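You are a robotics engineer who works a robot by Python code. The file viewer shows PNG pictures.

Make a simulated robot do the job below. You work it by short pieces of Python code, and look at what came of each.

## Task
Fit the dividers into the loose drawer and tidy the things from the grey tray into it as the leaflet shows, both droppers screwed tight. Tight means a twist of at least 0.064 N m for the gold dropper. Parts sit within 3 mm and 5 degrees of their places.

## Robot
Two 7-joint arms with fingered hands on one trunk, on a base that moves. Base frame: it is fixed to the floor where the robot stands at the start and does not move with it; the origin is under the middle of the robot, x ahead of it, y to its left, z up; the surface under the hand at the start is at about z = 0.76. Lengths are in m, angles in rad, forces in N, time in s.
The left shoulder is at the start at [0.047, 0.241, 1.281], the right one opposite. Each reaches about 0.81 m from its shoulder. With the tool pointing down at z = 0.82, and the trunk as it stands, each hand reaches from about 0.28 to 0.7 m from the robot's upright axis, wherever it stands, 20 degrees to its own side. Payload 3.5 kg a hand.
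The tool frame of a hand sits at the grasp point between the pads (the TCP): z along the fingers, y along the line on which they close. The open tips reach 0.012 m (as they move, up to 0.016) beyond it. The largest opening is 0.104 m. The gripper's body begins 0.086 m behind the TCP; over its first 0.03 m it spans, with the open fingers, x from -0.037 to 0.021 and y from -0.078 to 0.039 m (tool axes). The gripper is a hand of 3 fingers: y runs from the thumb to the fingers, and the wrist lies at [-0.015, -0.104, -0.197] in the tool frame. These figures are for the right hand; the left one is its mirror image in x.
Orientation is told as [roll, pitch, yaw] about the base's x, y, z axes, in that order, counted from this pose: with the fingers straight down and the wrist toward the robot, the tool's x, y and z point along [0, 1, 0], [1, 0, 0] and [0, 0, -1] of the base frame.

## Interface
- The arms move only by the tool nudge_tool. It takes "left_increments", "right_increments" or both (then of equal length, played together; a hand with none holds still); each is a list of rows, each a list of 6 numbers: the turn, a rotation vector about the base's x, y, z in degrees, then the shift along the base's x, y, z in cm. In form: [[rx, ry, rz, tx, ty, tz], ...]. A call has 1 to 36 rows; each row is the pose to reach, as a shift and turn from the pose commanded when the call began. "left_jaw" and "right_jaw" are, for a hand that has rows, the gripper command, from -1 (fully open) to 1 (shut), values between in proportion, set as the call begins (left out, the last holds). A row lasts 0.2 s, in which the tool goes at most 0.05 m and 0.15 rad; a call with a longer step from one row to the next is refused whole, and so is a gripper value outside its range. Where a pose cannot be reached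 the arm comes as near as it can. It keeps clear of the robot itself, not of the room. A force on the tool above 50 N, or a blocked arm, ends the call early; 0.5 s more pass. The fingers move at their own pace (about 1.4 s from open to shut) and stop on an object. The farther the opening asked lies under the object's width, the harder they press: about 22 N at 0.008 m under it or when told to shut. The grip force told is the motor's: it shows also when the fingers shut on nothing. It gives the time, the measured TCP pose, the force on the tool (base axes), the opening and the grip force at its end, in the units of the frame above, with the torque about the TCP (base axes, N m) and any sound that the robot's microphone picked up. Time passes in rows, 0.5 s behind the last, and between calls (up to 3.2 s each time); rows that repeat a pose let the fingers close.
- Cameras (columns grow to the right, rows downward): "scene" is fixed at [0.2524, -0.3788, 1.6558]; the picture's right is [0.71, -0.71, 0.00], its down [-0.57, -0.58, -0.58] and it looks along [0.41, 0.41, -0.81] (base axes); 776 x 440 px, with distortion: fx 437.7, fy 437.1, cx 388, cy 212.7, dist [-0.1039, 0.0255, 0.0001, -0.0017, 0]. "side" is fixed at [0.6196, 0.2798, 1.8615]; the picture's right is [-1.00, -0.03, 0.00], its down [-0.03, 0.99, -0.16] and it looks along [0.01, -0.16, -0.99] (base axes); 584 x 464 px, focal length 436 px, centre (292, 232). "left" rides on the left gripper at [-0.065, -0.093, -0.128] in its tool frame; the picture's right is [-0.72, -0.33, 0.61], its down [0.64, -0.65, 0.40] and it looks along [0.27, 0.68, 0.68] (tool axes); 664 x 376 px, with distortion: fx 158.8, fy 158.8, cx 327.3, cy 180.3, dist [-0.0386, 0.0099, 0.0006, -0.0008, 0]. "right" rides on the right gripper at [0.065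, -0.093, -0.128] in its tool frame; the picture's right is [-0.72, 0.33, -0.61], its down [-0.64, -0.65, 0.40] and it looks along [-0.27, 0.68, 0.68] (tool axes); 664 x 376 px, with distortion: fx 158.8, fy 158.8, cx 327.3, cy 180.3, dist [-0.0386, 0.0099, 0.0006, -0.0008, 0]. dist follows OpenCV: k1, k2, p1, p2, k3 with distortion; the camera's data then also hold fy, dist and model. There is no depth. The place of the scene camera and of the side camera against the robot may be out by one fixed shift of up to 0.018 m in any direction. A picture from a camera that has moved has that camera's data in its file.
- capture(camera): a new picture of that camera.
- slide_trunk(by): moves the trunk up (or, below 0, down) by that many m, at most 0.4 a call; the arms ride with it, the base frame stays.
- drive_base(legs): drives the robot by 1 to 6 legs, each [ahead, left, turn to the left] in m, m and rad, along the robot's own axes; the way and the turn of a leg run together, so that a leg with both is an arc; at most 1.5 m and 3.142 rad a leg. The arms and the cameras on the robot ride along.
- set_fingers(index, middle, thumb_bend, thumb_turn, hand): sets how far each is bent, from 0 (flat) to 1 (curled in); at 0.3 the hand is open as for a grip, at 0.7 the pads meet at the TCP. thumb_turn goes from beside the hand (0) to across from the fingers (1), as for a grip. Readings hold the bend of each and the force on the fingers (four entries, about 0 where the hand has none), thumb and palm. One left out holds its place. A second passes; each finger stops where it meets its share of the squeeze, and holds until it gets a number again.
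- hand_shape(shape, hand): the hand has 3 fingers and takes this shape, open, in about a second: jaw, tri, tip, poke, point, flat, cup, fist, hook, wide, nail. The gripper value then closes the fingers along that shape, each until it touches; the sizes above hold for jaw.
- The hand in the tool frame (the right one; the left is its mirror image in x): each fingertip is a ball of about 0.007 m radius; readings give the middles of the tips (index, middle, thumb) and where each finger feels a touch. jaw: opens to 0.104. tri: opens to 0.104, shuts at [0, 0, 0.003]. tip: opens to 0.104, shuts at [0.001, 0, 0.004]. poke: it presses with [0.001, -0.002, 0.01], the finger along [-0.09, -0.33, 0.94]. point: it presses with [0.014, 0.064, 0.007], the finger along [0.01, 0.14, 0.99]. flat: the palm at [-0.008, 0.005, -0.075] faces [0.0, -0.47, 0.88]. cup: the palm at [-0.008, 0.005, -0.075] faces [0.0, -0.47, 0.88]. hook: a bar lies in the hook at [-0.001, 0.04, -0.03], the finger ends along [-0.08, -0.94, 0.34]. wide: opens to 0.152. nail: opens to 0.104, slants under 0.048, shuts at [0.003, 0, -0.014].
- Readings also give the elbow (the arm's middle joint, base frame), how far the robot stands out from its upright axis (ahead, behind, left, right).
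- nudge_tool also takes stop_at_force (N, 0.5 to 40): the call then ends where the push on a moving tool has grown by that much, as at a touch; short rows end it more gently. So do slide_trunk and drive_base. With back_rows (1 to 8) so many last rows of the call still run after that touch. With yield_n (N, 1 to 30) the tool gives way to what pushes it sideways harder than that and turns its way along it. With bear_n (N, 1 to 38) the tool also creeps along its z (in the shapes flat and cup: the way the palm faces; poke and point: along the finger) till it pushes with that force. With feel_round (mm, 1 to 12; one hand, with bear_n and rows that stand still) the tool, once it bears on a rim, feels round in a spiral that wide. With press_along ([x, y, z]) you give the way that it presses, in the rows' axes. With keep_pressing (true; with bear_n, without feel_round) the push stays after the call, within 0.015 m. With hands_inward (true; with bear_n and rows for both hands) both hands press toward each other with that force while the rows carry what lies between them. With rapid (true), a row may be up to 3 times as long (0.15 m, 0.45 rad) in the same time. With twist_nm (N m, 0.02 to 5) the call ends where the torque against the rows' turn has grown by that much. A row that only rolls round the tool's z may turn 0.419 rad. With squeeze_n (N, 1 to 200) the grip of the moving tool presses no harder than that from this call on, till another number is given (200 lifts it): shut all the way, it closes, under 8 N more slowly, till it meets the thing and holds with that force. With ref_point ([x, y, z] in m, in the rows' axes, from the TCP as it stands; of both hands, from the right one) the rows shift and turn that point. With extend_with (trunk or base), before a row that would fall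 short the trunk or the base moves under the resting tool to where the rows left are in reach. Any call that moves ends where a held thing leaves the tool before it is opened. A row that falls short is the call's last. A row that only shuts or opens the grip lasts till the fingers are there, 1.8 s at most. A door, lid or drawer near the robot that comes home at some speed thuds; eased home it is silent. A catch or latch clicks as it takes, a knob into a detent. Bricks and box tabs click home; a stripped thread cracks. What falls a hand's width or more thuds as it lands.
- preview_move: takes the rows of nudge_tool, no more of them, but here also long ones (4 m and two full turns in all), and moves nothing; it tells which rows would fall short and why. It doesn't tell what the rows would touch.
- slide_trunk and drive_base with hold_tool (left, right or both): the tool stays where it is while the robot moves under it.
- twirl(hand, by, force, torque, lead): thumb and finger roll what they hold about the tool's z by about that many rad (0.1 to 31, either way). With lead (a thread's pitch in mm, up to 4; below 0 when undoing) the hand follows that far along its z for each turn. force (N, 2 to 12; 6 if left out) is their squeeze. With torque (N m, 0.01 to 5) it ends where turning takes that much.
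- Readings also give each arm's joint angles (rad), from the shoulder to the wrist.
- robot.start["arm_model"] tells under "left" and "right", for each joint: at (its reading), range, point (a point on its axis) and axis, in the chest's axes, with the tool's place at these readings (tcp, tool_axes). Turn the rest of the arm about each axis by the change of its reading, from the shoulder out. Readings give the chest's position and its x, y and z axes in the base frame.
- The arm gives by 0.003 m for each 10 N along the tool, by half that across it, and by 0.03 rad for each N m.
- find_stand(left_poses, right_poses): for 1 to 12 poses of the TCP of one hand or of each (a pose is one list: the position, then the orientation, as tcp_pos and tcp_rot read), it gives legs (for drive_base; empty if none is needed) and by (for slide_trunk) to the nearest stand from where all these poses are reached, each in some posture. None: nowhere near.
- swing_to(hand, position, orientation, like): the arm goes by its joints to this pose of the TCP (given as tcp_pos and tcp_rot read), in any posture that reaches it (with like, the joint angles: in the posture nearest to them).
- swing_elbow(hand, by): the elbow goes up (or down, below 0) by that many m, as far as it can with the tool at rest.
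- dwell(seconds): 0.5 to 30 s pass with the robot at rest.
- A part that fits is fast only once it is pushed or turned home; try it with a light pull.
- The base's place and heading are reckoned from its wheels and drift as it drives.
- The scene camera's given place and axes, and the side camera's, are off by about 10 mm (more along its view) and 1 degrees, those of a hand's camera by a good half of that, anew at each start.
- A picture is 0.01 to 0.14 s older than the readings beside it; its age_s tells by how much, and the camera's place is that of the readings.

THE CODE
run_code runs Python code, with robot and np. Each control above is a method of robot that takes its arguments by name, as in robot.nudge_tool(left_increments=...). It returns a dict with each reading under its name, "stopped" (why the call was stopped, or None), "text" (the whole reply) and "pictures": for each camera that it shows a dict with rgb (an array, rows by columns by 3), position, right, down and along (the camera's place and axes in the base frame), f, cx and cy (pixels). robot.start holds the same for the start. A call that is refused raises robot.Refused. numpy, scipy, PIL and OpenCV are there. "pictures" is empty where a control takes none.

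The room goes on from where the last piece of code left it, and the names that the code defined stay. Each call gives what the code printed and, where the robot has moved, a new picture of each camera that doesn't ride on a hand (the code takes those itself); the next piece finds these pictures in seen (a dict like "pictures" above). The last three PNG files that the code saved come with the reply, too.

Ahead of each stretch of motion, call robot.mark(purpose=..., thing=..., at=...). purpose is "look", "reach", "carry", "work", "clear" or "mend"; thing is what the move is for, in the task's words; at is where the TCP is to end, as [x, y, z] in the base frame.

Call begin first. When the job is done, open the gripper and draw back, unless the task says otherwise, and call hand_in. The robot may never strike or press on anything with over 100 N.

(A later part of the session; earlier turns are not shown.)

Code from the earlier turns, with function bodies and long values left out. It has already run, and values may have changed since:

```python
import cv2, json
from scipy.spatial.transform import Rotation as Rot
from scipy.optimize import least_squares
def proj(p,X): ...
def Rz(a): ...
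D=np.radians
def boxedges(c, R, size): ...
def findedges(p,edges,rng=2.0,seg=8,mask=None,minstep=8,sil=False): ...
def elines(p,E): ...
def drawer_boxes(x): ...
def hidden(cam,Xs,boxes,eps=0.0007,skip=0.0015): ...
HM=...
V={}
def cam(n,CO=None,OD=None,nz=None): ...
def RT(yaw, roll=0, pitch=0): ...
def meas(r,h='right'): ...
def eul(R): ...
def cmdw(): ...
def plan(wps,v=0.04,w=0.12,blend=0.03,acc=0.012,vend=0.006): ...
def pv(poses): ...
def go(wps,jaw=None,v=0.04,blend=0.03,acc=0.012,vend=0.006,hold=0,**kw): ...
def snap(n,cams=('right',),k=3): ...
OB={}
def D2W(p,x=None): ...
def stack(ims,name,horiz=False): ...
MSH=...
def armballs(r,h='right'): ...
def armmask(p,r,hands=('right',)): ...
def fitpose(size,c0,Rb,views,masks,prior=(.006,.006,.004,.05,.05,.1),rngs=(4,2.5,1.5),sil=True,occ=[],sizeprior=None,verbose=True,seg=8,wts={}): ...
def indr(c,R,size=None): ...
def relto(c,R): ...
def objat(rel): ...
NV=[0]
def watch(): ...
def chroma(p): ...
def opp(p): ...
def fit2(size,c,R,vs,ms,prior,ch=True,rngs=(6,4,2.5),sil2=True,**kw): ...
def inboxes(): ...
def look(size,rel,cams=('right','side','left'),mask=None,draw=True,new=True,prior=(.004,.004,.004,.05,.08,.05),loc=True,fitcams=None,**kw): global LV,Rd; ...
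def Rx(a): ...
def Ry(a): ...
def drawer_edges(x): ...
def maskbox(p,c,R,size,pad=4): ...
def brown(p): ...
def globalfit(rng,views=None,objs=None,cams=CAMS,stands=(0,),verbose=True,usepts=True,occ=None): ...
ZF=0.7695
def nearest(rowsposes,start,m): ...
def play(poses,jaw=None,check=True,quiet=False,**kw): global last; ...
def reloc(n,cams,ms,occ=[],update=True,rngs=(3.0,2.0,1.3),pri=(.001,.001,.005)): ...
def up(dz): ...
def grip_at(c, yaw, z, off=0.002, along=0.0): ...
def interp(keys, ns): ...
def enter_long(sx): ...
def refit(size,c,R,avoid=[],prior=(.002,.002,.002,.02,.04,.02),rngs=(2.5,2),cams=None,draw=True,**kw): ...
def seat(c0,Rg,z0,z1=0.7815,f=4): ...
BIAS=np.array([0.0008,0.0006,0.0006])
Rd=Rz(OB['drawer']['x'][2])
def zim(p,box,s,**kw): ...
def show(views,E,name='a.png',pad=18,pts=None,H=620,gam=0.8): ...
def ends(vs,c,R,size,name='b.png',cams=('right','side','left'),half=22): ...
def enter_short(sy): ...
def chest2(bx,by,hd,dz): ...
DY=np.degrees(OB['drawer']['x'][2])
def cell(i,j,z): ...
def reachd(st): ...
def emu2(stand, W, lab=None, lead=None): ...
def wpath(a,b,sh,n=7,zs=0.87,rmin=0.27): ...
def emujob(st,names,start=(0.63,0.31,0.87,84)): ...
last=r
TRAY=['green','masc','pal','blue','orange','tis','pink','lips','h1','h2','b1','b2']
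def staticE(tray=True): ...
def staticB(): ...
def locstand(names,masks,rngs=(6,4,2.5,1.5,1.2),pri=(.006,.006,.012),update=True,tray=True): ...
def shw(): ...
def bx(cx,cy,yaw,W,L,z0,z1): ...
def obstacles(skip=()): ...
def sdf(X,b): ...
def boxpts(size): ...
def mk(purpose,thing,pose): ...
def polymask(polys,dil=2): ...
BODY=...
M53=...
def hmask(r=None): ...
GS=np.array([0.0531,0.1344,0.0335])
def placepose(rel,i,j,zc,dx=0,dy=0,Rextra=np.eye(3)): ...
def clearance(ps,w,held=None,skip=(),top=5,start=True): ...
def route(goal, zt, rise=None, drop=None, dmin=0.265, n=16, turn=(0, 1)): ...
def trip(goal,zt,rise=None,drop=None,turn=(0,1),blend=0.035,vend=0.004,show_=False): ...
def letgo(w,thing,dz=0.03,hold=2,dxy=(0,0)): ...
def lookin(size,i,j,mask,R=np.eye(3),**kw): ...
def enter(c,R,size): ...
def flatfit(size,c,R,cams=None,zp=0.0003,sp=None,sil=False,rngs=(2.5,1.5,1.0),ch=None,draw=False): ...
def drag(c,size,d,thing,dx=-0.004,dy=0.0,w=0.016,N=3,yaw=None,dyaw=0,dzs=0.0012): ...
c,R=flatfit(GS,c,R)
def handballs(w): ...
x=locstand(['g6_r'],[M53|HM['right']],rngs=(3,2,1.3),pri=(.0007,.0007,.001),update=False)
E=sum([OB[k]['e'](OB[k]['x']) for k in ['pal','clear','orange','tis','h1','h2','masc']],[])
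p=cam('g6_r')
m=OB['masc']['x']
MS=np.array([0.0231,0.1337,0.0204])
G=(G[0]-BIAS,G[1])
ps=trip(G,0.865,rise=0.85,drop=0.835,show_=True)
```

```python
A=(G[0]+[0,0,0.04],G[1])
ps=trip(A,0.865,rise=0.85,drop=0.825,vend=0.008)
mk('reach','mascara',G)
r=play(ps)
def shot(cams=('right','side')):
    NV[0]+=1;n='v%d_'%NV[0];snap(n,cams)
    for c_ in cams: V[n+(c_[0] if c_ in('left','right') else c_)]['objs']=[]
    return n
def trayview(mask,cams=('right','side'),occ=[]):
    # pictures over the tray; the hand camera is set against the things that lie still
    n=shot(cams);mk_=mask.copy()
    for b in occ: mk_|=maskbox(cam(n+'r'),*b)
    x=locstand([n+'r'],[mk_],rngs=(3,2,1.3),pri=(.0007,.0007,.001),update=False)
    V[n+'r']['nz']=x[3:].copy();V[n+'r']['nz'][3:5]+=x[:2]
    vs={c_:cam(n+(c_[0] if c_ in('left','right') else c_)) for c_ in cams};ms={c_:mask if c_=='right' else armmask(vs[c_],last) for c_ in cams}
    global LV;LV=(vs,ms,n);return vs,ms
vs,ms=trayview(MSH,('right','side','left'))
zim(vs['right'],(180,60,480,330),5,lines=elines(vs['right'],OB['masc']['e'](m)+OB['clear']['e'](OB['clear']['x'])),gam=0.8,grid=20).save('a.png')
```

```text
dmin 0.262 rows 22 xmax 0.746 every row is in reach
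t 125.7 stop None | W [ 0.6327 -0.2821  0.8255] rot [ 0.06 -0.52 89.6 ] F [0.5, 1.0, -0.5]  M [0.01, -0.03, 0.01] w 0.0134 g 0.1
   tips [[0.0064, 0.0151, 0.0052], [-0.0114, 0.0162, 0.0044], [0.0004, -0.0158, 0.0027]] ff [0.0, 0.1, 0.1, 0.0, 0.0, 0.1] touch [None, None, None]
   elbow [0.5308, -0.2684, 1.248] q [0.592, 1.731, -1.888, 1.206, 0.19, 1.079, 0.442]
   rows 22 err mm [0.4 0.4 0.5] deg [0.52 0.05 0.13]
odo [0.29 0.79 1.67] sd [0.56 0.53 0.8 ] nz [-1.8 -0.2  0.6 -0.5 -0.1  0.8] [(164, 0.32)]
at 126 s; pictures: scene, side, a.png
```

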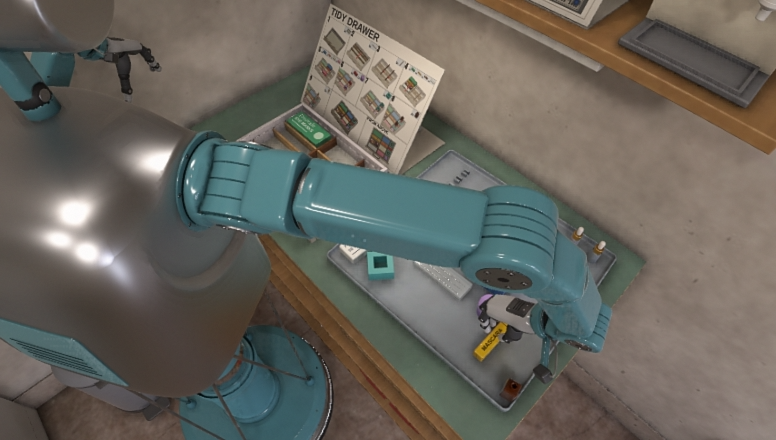

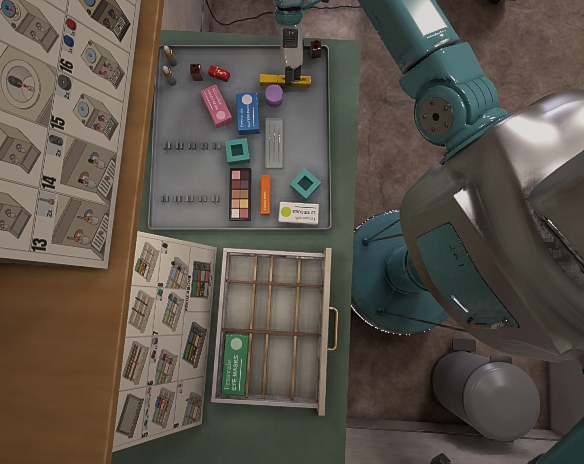

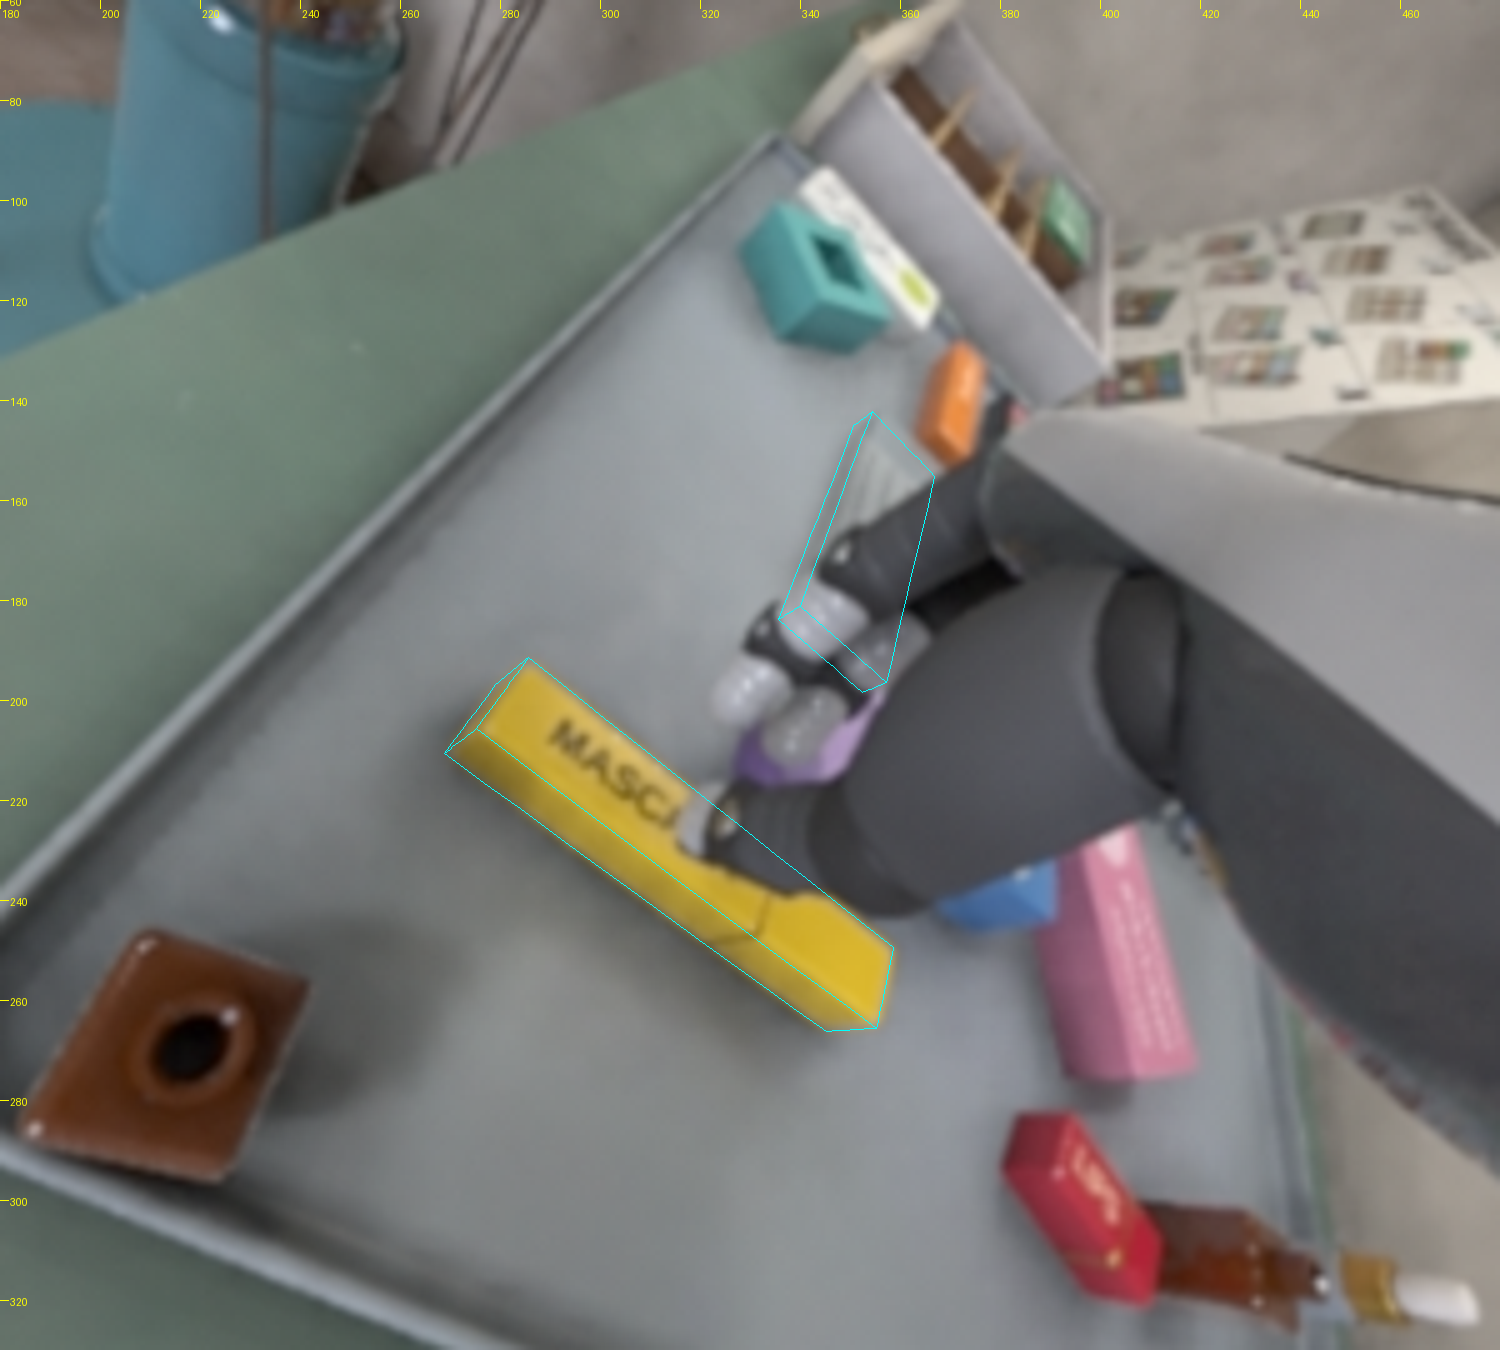

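```python
VB2=LV[2];print(VB2)
r=go([G],jaw=0.035,v=0.014,acc=0.006,vend=0.003)
if max(r['right_finger forces'])<0.5:
    r=play([G]*3,jaw=0.0)
    vs,ms=trayview(MSH)
    M23=polymask([BODY,[(313,222),(320,215),(345,214),(350,203),(362,188),(380,178),(410,172),(420,215),(385,238),(365,247),(345,245),(330,243),(316,236)],[(321,200),(328,185),(340,168),(352,160),(378,146),(400,150),(400,176),(368,187),(353,198),(346,212),(335,214),(325,208)]])
    ms['right']=M23
    c,R,sz=fitpose(MS,np.array([m[0],m[1],0.7772]),Rz(m[2]),vs,ms,prior=(.003,.003,.0007,.02,.02,.04),rngs=(3,2,1.3),sil=True,sizeprior=[.0007]*3);print((c*1000).round(1),np.degrees(Rot.from_matrix(R).as_euler('xyz')).round(2),sz*1000)
    show(vs,boxedges(c,R,sz),pad=25)
```

```text
v29_
t 127.0 stop None | W [ 0.6338 -0.2813  0.7839] rot [ 0.06 -0.4  89.6 ] F [-0.8, -0.8, -0.5]  M [0.0, -0.01, -0.01] w 0.0307 g 0.0
   tips [[0.0063, 0.0247, 0.0052], [-0.0105, 0.0243, 0.0039], [-0.0007, -0.0242, 0.0027]] ff [0.1, 0.1, 0.1, 0.0, 0.1, 0.1] touch [None, None, None]
   elbow [0.5473, -0.2612, 1.2075] q [0.56, 1.587, -1.958, 1.07, 0.318, 1.094, 0.365]
   rows 5 err mm [ 1.5  1.2 -1. ] deg [0.4  0.05 0.13]
t 128.2 stop None | W [ 0.6339 -0.2813  0.7842] rot [ 0.06 -0.4  89.6 ] F [-0.3, 0.2, -0.5] [0.1, -0.03, 0.12] M [-0.02, 0.02, 0.01] w 0.0165 g 8.1
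   tips [[0.0059, 0.0152, 0.0048], [-0.0112, 0.017, 0.0035], [-0.0004, -0.0168, 0.003]] ff [6.2, 1.8, 0.0, 0.0, 8.0, 0.0] touch [[0.0058, 0.0114, 0.0051], [-0.0107, 0.0107, 0.0042], [0.0001, -0.0119, 0.0028]]
   elbow [0.5463, -0.2595, 1.2082] q [0.56, 1.588, -1.957, 1.072, 0.316, 1.093, 0.367]
   rows 3 err mm [ 1.6  1.2 -0.7] deg [0.4  0.05 0.13]
odo [0.14 1.03 1.22] sd [0.55 0.53 0.8 ] nz [-2.4 -0.9  0.1 -0.8  0.2 -0. ] [(142, 0.36)]
  fit {'right': (14, 0.1), 'side': (4, 0.26)} sd mm [0.4 0.5 0.6] deg [1.11 0.65 0.47]
[ 655.1 -280.9  777.2] [-0.6   0.03 90.52] [ 22.2993 133.4495  20.1495]
at 128 s; pictures: scene, side, a.png
```

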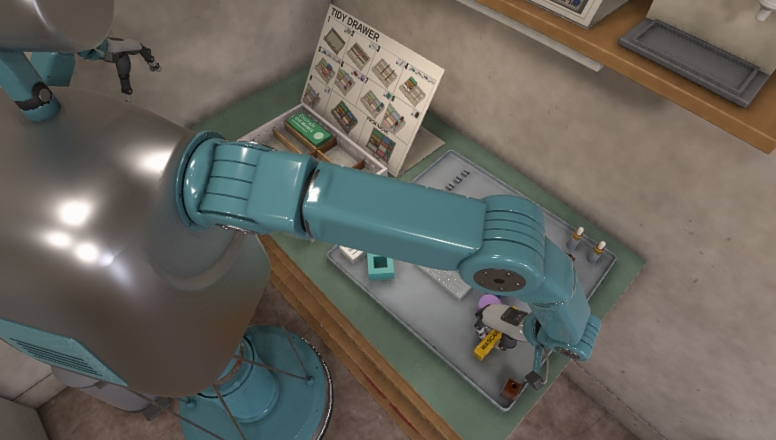

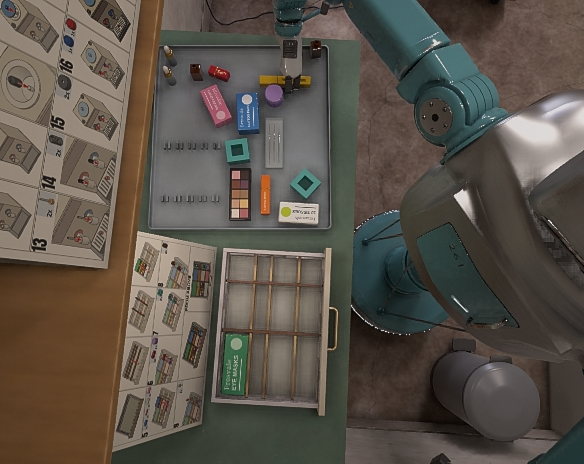

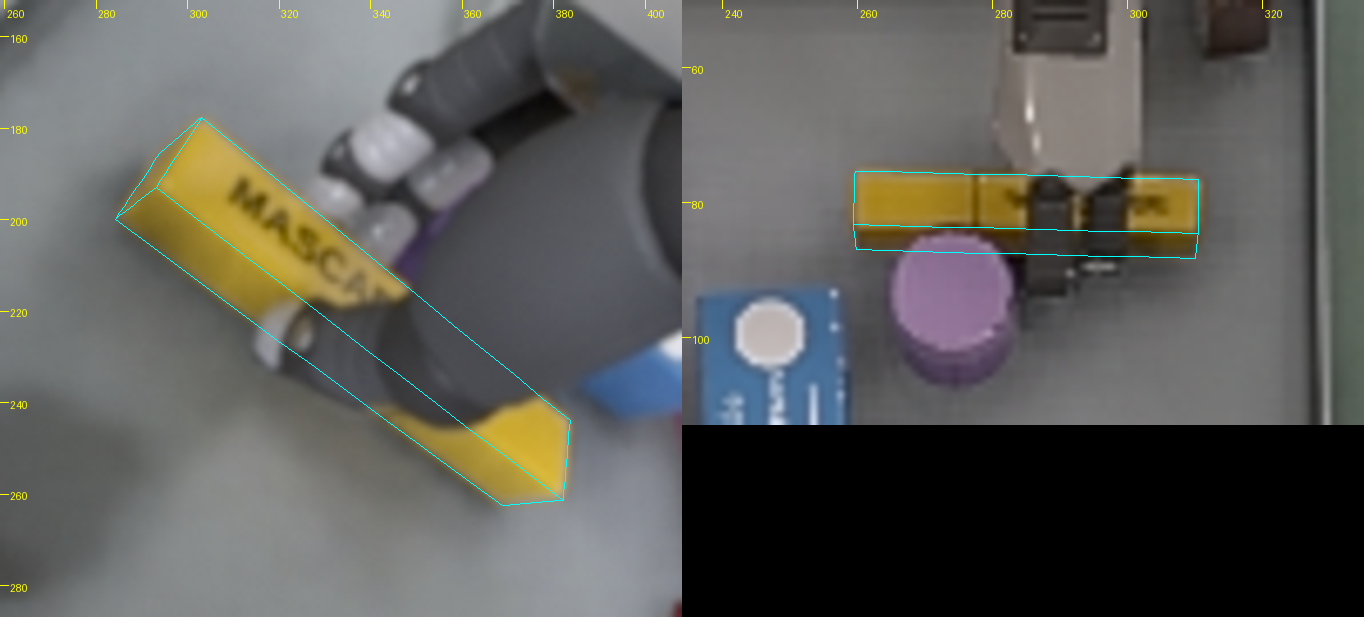

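```python
TRAY.remove('masc');MS=np.array([0.0226,0.1336,0.0202]);rel=relto(c,R)
P=placepose(rel,1,0,0.820)
ps=trip(P,0.868,rise=0.84,drop=0.862,vend=0.005,turn=(0.03,0.92))
clearance(ps,0.02,held=(rel,MS),top=6)
mk('carry','mascara',placepose(rel,1,0,0.807))
r=play(ps)
c,R=look(MS,rel,mask=M23,ch=False,sil2=True,rngs=(5,3))
```

```text
dmin 0.262 rows 23 xmax 0.697 every row is in reach
  clearance [('held/tray', 2.1, 1), ('hand/jar2', 4.3, 1), ('held/jar', 5.7, 3), ('hand/jar', 7.8, 1), ('hand/tray', 8.1, 1), ('held/jar2', 8.8, 3), ('hand/leaflet', 104.7, 23)]
t 133.3 stop None | W [0.6963 0.4613 0.8275] rot [ 0.57 -0.11 -2.3 ] F [-1.8, -0.2, 0.0]  M [-0.02, -0.03, -0.04] w 0.016 g 8.5
   tips [[0.0059, 0.0152, 0.0048], [-0.0112, 0.017, 0.0035], [-0.0004, -0.0168, 0.003]] ff [5.5, 2.3, 0.0, 0.0, 7.9, 0.0] touch [[0.006, 0.0111, 0.0048], [-0.0112, 0.0127, 0.004], [-0.0003, -0.0101, 0.0026]]
   elbow [0.5778, 0.178, 1.0935] q [1.18, -0.061, -1.501, 0.956, 0.454, -1.456, 1.77]
   rows 23 err mm [-0.3  0.4 -0.4] deg [-0.03 -0.1   0.18]
  drawer moved mm [0.1  0.24] deg -0.13 cam noise [ 0.7  0.5  1.3 -0.3  0.7 -0.6  0.7 -0.   0.3  0.   0.6  0. ]
  fit {'right': (13, 0.1), 'side': (3, 0.13)} sd mm [0.7 0.4 1. ] deg [0.85 2.26 0.7 ]
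  in drawer: c mm [ 30.4  93.4 816.3] tilt x,y / yaw [ 4.41 -1.93  0.36] [ 22.6 133.6  20.2]
at 133 s; pictures: scene, side, a.png
```

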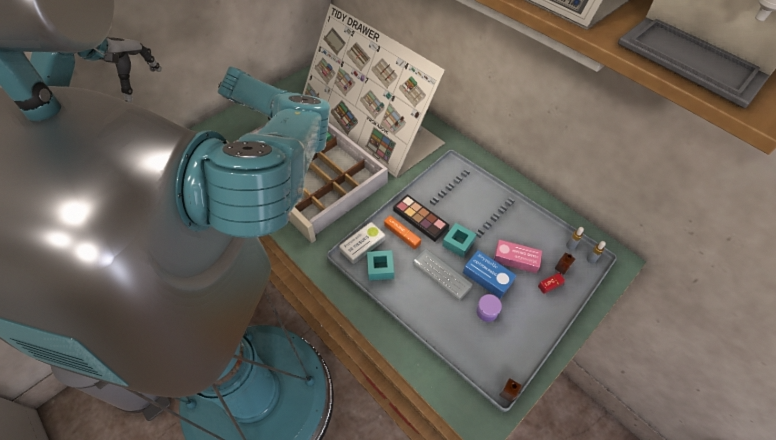

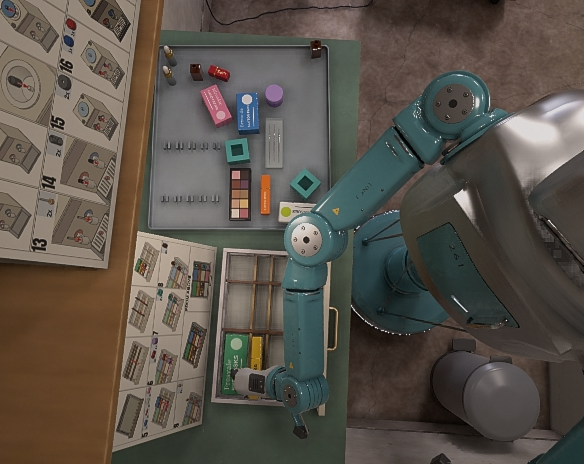

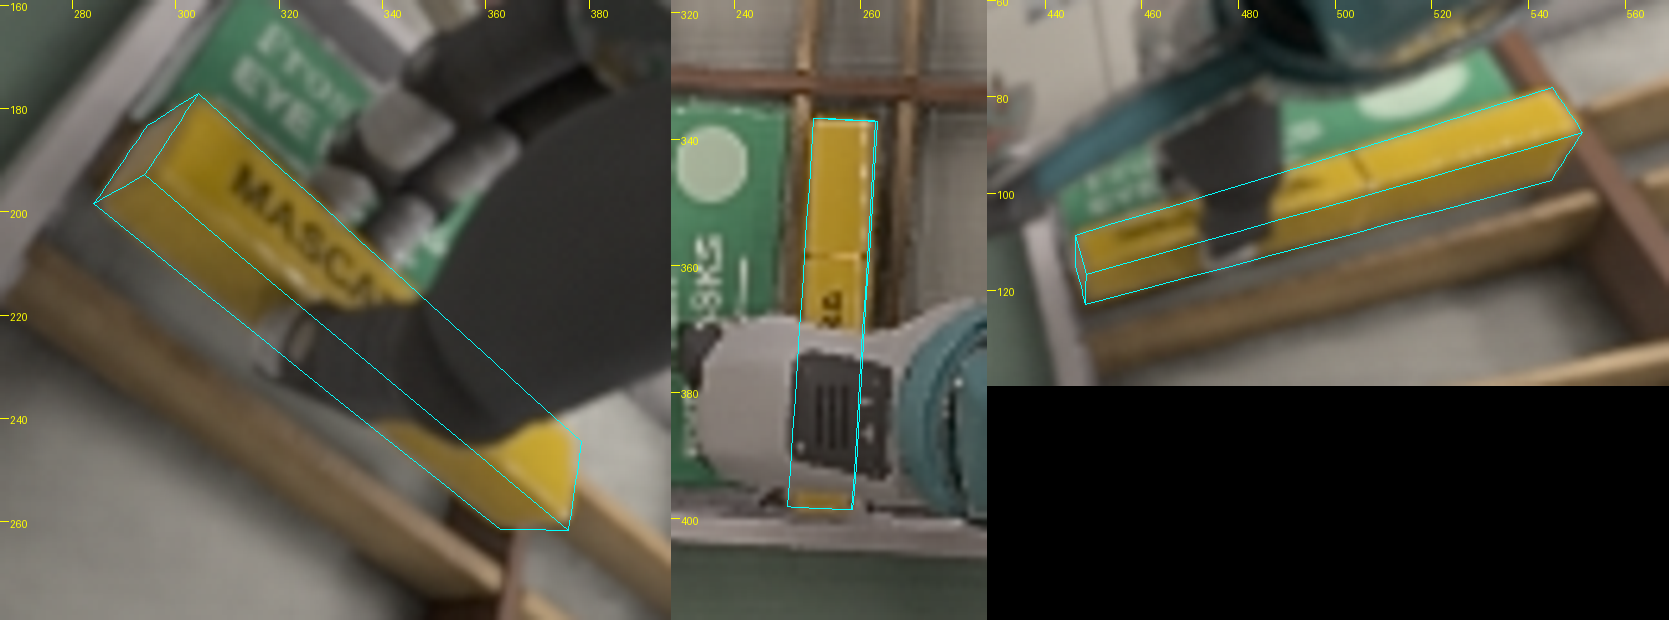

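```python
def tightmask(p,r=None):
    r=r or last;tp,tR=meas(r);B=handballs(r['right_grip_width']+0.003);m=np.zeros(p['rgb'].shape[:2],np.uint8)
    balls=[(tp+tR@b[:3],b[3]+0.001) for b in B]+[(c_,rr) for c_,rr in armballs(r) if rr>0.045]+[(tp+tR@(np.array([-0.01,-0.06,-0.15])*(1-t)+t*np.array([0.065,-0.093,-0.135])),0.009) for t in np.linspace(0,1,12)]
    for c_,rr in balls:
        d=(c_-p['position'])@p['along'];n=np.linalg.norm(c_-p['position'])
        if d<0.08 or n/d>2.6: continue
        a=np.cross(c_-p['position'],[0.3,0.2,1]);a/=np.linalg.norm(a);b=np.cross((c_-p['position'])/n,a);th=np.linspace(0,2*np.pi,14)[:,None]
        cv2.fillConvexPoly(m,cv2.convexHull(np.round(proj(p,c_+rr*(np.cos(th)*a+np.sin(th)*b))).astype(np.int32)),1)
    return m.astype(bool)
def held(size,c,R,cams=None,sil=True,rngs=(2.5,1.8,1.2),ch=None,sp=None,prior=(.003,.003,.003,.05,.03,.03),draw=True):
    vs,ms,n=LV
    for k in vs:
        if k!='right': ms[k]=tightmask(vs[k])|(HM['left'] if k=='left' else False)
    v={k:(ch(p) if ch else p) for k,p in vs.items() if cams is None or k in cams}
    c,R,sz=fitpose(size,c,R,v,ms,prior=prior,rngs=rngs,sil=sil,occ=drawer_boxes(OB['drawer']['x'])+inboxes(),sizeprior=sp);indr(c,R,sz)
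    if draw: show(vs,boxedges(c,R,sz))
    return c,R
c1,R1=held(MS,c,R);c2,R2=held(MS,c,R,ch=opp,draw=False);c3,R3=held(MS,c,R,sp=[.001]*3,draw=False)
vs,ms,n=LV
stack([zim(vs['side'],(235,325,280,410),9,gam=0.7),zim(vs['left'],(425,65,565,135),8,gam=0.7)],'b.png',True)
```

```text
fit {'right': (12, 0.15), 'side': (4, 0.16), 'left': (10, 0.22)} sd mm [0.6 0.3 0.9] deg [0.73 1.47 0.59]
  in drawer: c mm [ 30.3  93.6 816.9] tilt x,y / yaw [ 4.79 -2.49  0.85] [ 22.6 133.6  20.2]
  fit {'right': (11, 0.2), 'side': (3, 0.24), 'left': (10, 0.23)} sd mm [0.6 0.6 0.8] deg [0.82 1.46 0.59]
  in drawer: c mm [ 30.9  94.3 816.4] tilt x,y / yaw [ 4.29 -2.43  0.43] [ 22.6 133.6  20.2]
  fit {'right': (13, 0.14), 'side': (4, 0.09), 'left': (10, 0.19)} sd mm [0.7 0.3 0.9] deg [0.83 1.6  0.67]
  in drawer: c mm [ 30.1  93.6 817.1] tilt x,y / yaw [ 5.16 -1.77  1.1 ] [ 22.1 133.7  20.1]
at 133 s; pictures: a.png, b.png
```

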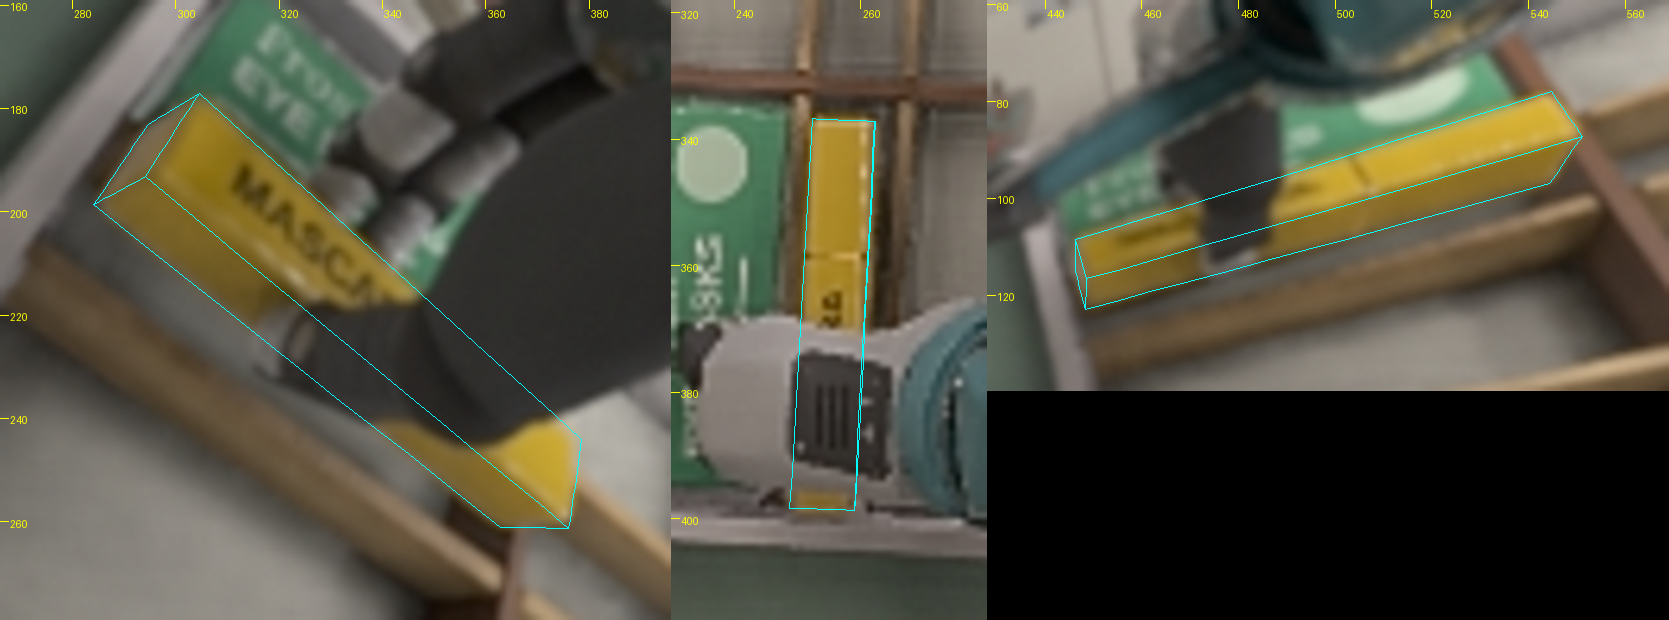

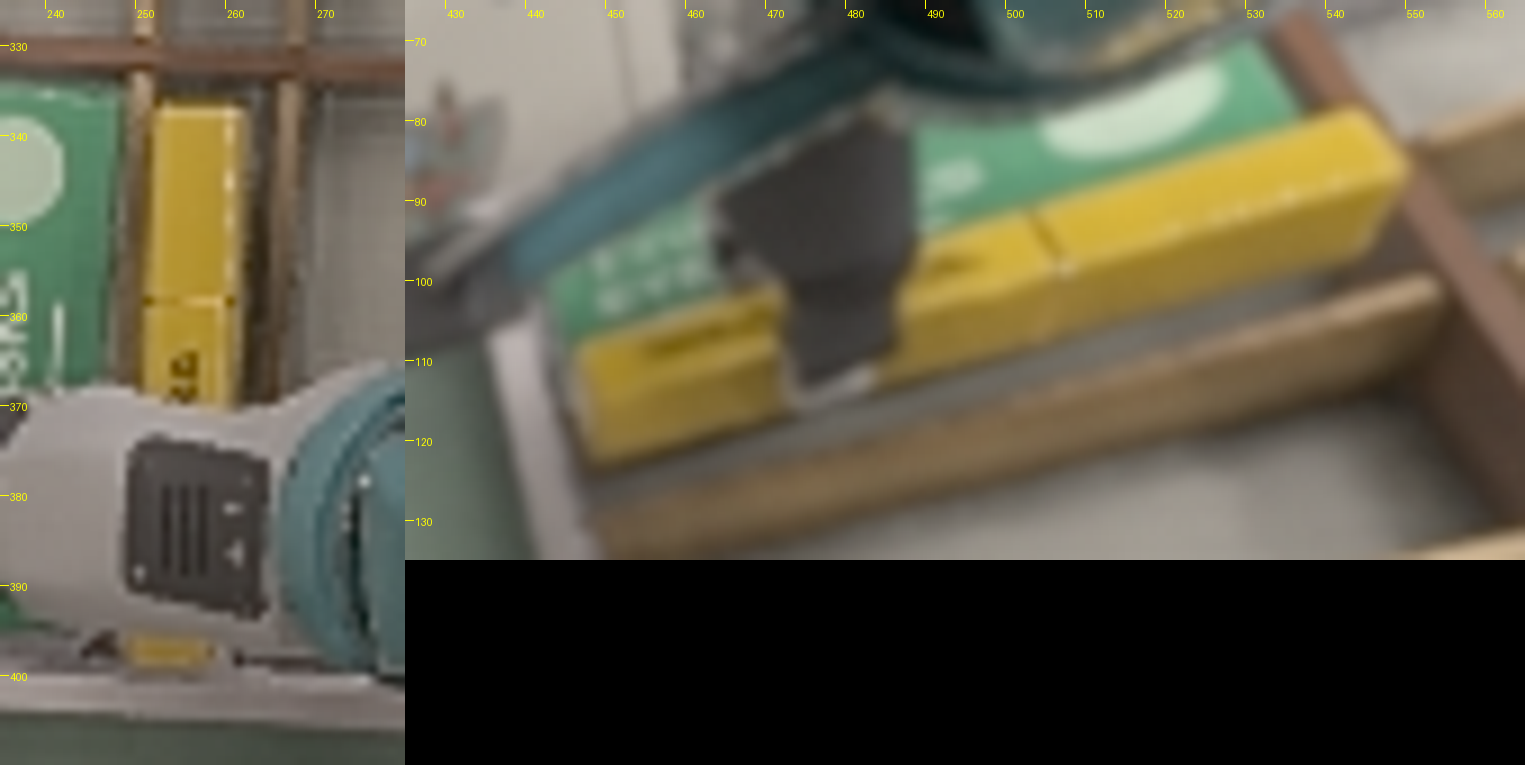

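```python
c=(c1+c3)/2;rel=relto(c,R1)
P=placepose(rel,1,0,0.8055,dy=-0.0008,Rextra=Rx(4.5)@Ry(-1.5)@Rz(D(0.2)))
ps=plan([P],v=0.006,acc=0.004,vend=0.002);print(len(ps),P[0],eul(P[1]))
clearance(ps,0.031,held=(rel,MS))
r=play(ps)
c,R=look(MS,rel,mask=M23,ch=False,sil2=True,rngs=(3,),draw=False);c,R=held(MS,c,R)
```

```text
4 [0.6968 0.4573 0.8164] [ 0.2751  0.9466 -3.2564]
  clearance [('hand/in5', 1.8, 4), ('held/in0', 4.3, 2), ('held/in3', 5.1, 4), ('held/wall6', 5.8, 4), ('held/in1', 6.0, 4), ('hand/leaflet', 95.5, 4)]
t 134.4 stop None | W [0.6975 0.4578 0.8157] rot [ 0.4   1.09 -3.16] F [-0.5, 1.0, -0.1]  M [-0.01, 0.0, 0.0] w 0.016 g 8.2
   tips [[0.0059, 0.0152, 0.0048], [-0.0112, 0.017, 0.0035], [-0.0004, -0.0168, 0.003]] ff [5.7, 2.3, 0.0, 0.0, 7.9, 0.0] touch [[0.0054, 0.0113, 0.0036], [-0.0107, 0.012, 0.0036], [0.0, -0.0112, 0.0033]]
   elbow [0.5774, 0.18, 1.0884] q [1.162, -0.073, -1.492, 0.909, 0.457, -1.433, 1.765]
   rows 4 err mm [ 0.7  0.6 -0.7] deg [0.13 0.13 0.09]
  drawer moved mm [-0.05  0.2 ] deg -0.08 cam noise [-0.2 -0.3  1.7  0.3 -0.5  0.3  0.8 -0.   0.4  0.   0.7  0. ]
  fit {'right': (13, 0.1), 'side': (6, 0.13)} sd mm [0.7 0.4 1. ] deg [0.77 2.29 0.74]
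  in drawer: c mm [ 29.   89.5 805.2] tilt x,y / yaw [ 5.24  1.99 -0.51] [ 22.6 133.6  20.2]
  fit {'right': (12, 0.08), 'side': (6, 0.05), 'left': (11, 0.28)} sd mm [0.6 0.4 0.9] deg [0.7  1.43 0.64]
  in drawer: c mm [ 28.9  89.8 806. ] tilt x,y / yaw [5.61 2.15 0.15] [ 22.6 133.6  20.2]
at 134 s; pictures: scene, side, a.png
```

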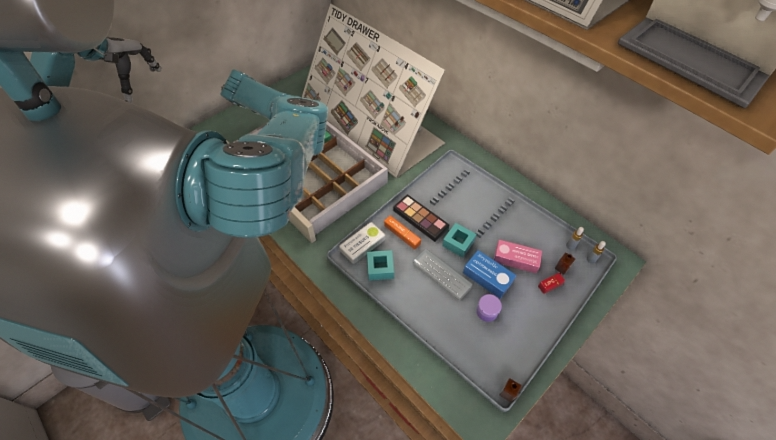

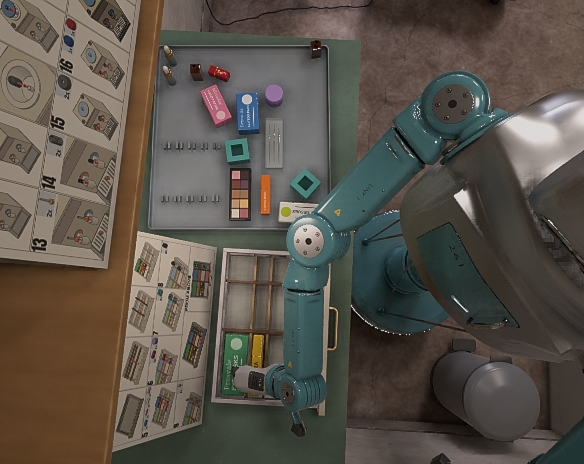

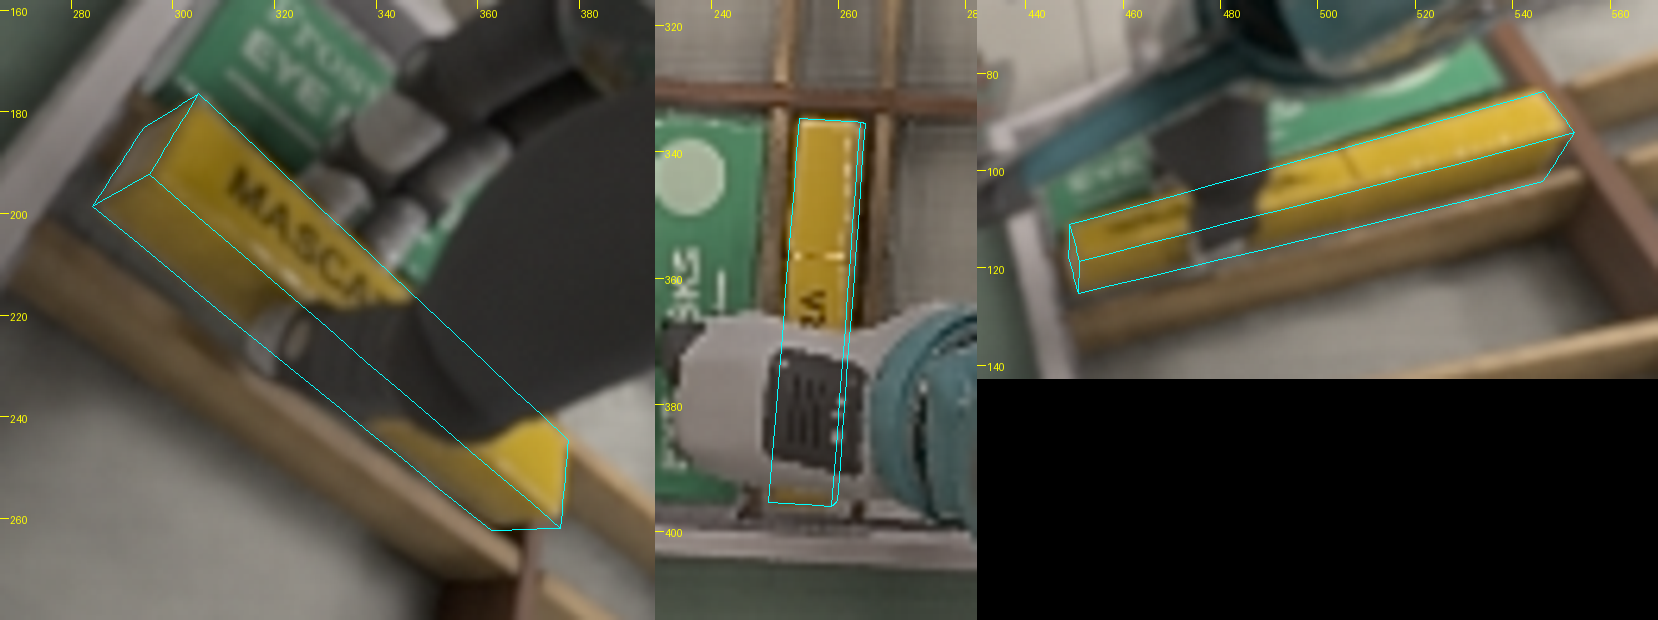

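```python
r=letgo(0.031,'mascara',dz=0.025)
c,R=lookin(MS,1,0,M23,ch=False,sil2=True,rngs=(4,3),draw=False)
vs,ms,n=LV
for k in('side','left'): ms[k]=tightmask(vs[k])|(HM['left'] if k=='left' else False)
c,R=flatfit(MS,c,R,sil=False,draw=True);flatfit(MS,c,R,sil=True,ch=opp)
```

```text
t 136.6 stop None | W [0.6967 0.4579 0.8395] rot [ 0.4   0.97 -3.16] F [-1.1, 0.5, 0.5]  M [0.0, -0.03, 0.0] w 0.0295 g 0.1
   tips [[0.0054, 0.0218, 0.0039], [-0.0107, 0.0229, 0.0039], [0.0001, -0.0231, 0.0034]] ff [0.0, 0.0, 0.0, 0.0, 0.0, 0.0] touch [None, None, None]
   elbow [0.5816, 0.1747, 1.0944] q [1.192, -0.04, -1.468, 1.002, 0.469, -1.506, 1.759]
   rows 5 err mm [-0.1  0.7 -1.9] deg [0.13 0.02 0.09]
  drawer moved mm [ 0.   -0.26] deg 0.11 cam noise [ 0.6 -0.1  0.9  0.1  0.4  0.4  0.6 -0.   0.3  0.   0.5  0. ]
  fit {'right': (8, 0.06), 'side': (6, 0.16)} sd mm [0.5 0.4 1. ] deg [0.75 0.83 0.62]
  in drawer: c mm [ 28.8  90.2 779.4] tilt x,y / yaw [ 0.13 -0.21 -0.38] [ 22.6 133.6  20.2]
  fit {'right': (17, 0.17), 'side': (9, 0.54), 'left': (21, 0.26)} sd mm [0.2 0.3 0.3] deg [0.06 0.06 0.23]
  in drawer: c mm [ 29.9  92.2 779.9] tilt x,y / yaw [-0.01  0.   -0.56] [ 22.6 133.6  20.2]
  fit {'right': (7, 0.17), 'side': (7, 0.47), 'left': (8, 0.27)} sd mm [0.3 0.4 0.3] deg [0.06 0.06 0.33]
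  in drawer: c mm [ 29.6  89.9 779.7] tilt x,y / yaw [-0.   -0.    0.27] [ 22.6 133.6  20.2]
at 137 s; pictures: scene, side, a.png
```

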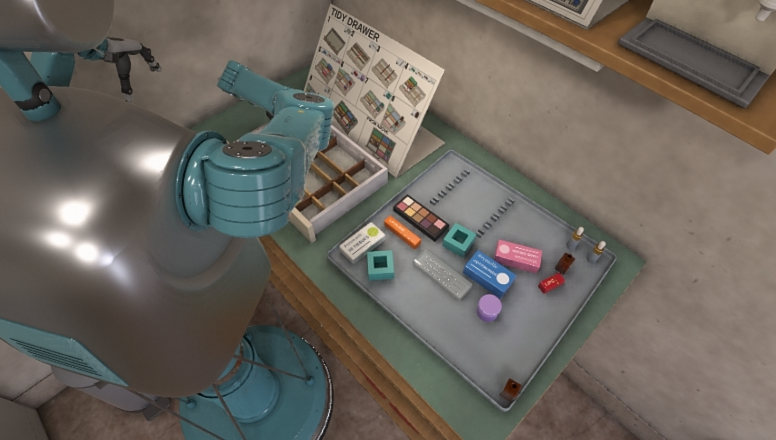

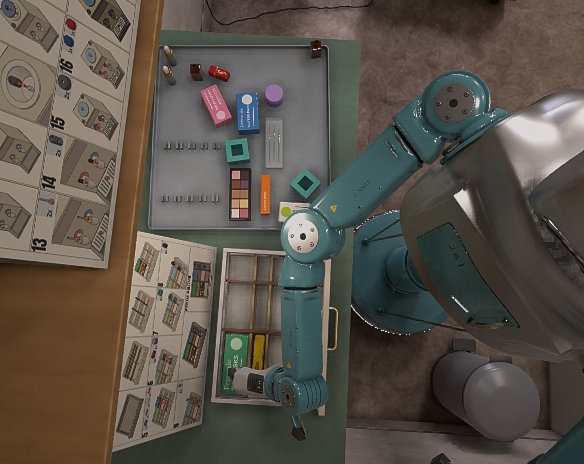

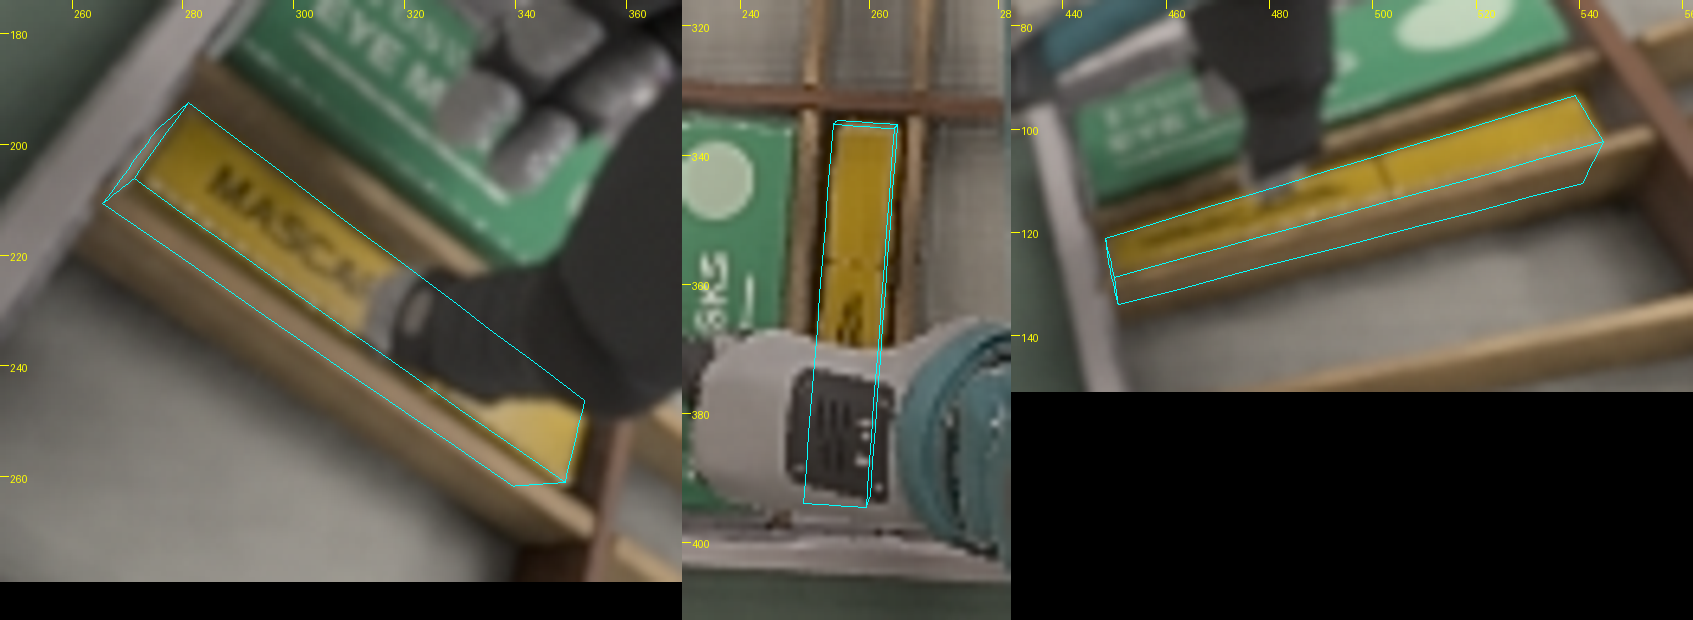

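```python
enter(D2W(np.array([0.0296,0.0908,ZF+0.0101])),Rd,MS)
def trayfit(size,c,R,names,masks,sil=True,sp=(.001,.001,.002),rngs=(2.5,1.8,1.2),ch=None,skip=(),pr=(.003,.003,.03)):
    # a box that stands on the tray floor
    vs={k:(ch(cam(k)) if ch else cam(k)) for k in names};occ=[b for k,b in obstacles(skip+('tray','leaflet')).items()]
    x=np.zeros(6);pri=np.r_[pr,sp]
    def pose(x):
        s=np.array(size)+x[3:];return np.array([c[0]+x[0],c[1]+x[1],0.767+s[2]/2]),Rz(x[2])@R,s
    for rng in rngs:
        E=boxedges(*pose(x));O={}
        for k,p in vs.items():
            ob=findedges(p,E,rng if p['f']<300 else max(1.2,rng*0.6),8,masks.get(k),sil=sil)
            if ob:
                Xs=np.array([E[o[0]][0]+o[1]*(E[o[0]][1]-E[o[0]][0]) for o in ob]);hd=hidden(p['position'],Xs,occ);ob=[o for o,g_ in zip(ob,hd) if not g_]
            if ob: O[k]=tuple(np.array([o[j] for o in ob]) for j in range(5))
        def res(x,parts=False):
            E=boxedges(*pose(x));Aa=np.array([e[0] for e in E]);Bb=np.array([e[1] for e in E])
            r={k:((proj(vs[k],Aa[i]+t[:,None]*(Bb[i]-Aa[i]))-uv)*nr).sum(1)*w/0.4 for k,(i,t,uv,nr,w) in O.items()}
            if parts: return r
            e=np.concatenate(list(r.values()));return np.r_[np.sign(e)*np.sqrt(np.log1p(e*e)),x/pri]
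        s=least_squares(res,x,x_scale=0.001);x=s.x
    c,R,s_=pose(x);sd=np.sqrt(np.diag(np.linalg.inv(s.jac.T@s.jac)))
    print('  c',(c*1000).round(1),'yaw',np.degrees(np.arctan2(R[1,0],R[0,0])).round(2),'size',(s_*1000).round(1),'sd',(sd*1000).round(1),{k:(len(v),round(float(np.median(np.abs(v)))*0.4,2)) for k,v in res(x,True).items()})
    return c,R,s_
names=['g6_r','g7_r','g6_side','s2_scene'];mks={'g6_r':M53|HM['right'],'g7_r':M53}
cp_,Rp_,PS=trayfit((0.0524,0.1357,0.015),(0.7567,0.0285),Rz(D(1.7)),['g6_r','g7_r','g6_side',LV[2]+'side'],mks,skip=('pal',))
cc_,Rc_,CS=trayfit((0.045,0.1358,0.013),(0.6762,-0.1115),Rz(D(1.5)),['g6_r','g7_r','g6_side','s2_scene',VB2+'r'],{**mks,VB2+'r':MSH},skip=('clear',))
show({k:cam(k) for k in['g6_r','g6_side']},boxedges(cp_,Rp_,PS),name='a.png',pad=8)
show({k:cam(k) for k in['g6_r','g6_side','s2_scene']},boxedges(cc_,Rc_,CS),name='b.png',pad=8,H=560)
```

```text
c [758.8  26.4 773.4] yaw 1.67 size [ 53.5 135.   12.7] sd [0.2 0.3 5.1 0.4 0.5 0.3] {'g6_r': (15, 0.52), 'g7_r': (15, 0.53), 'g6_side': (16, 0.8), 'v33_side': (16, 0.8)}
  c [ 676.  -112.4  776. ] yaw 2.27 size [ 46.3 135.3  18. ] sd [0.4 0.6 7.2 0.6 1.  0.4] {'g6_r': (13, 0.3), 'g7_r': (12, 0.29), 'g6_side': (10, 0.5), 's2_scene': (13, 0.16), 'v29_r': (5, 0.2)}
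at 137 s; pictures: a.png, b.png
```

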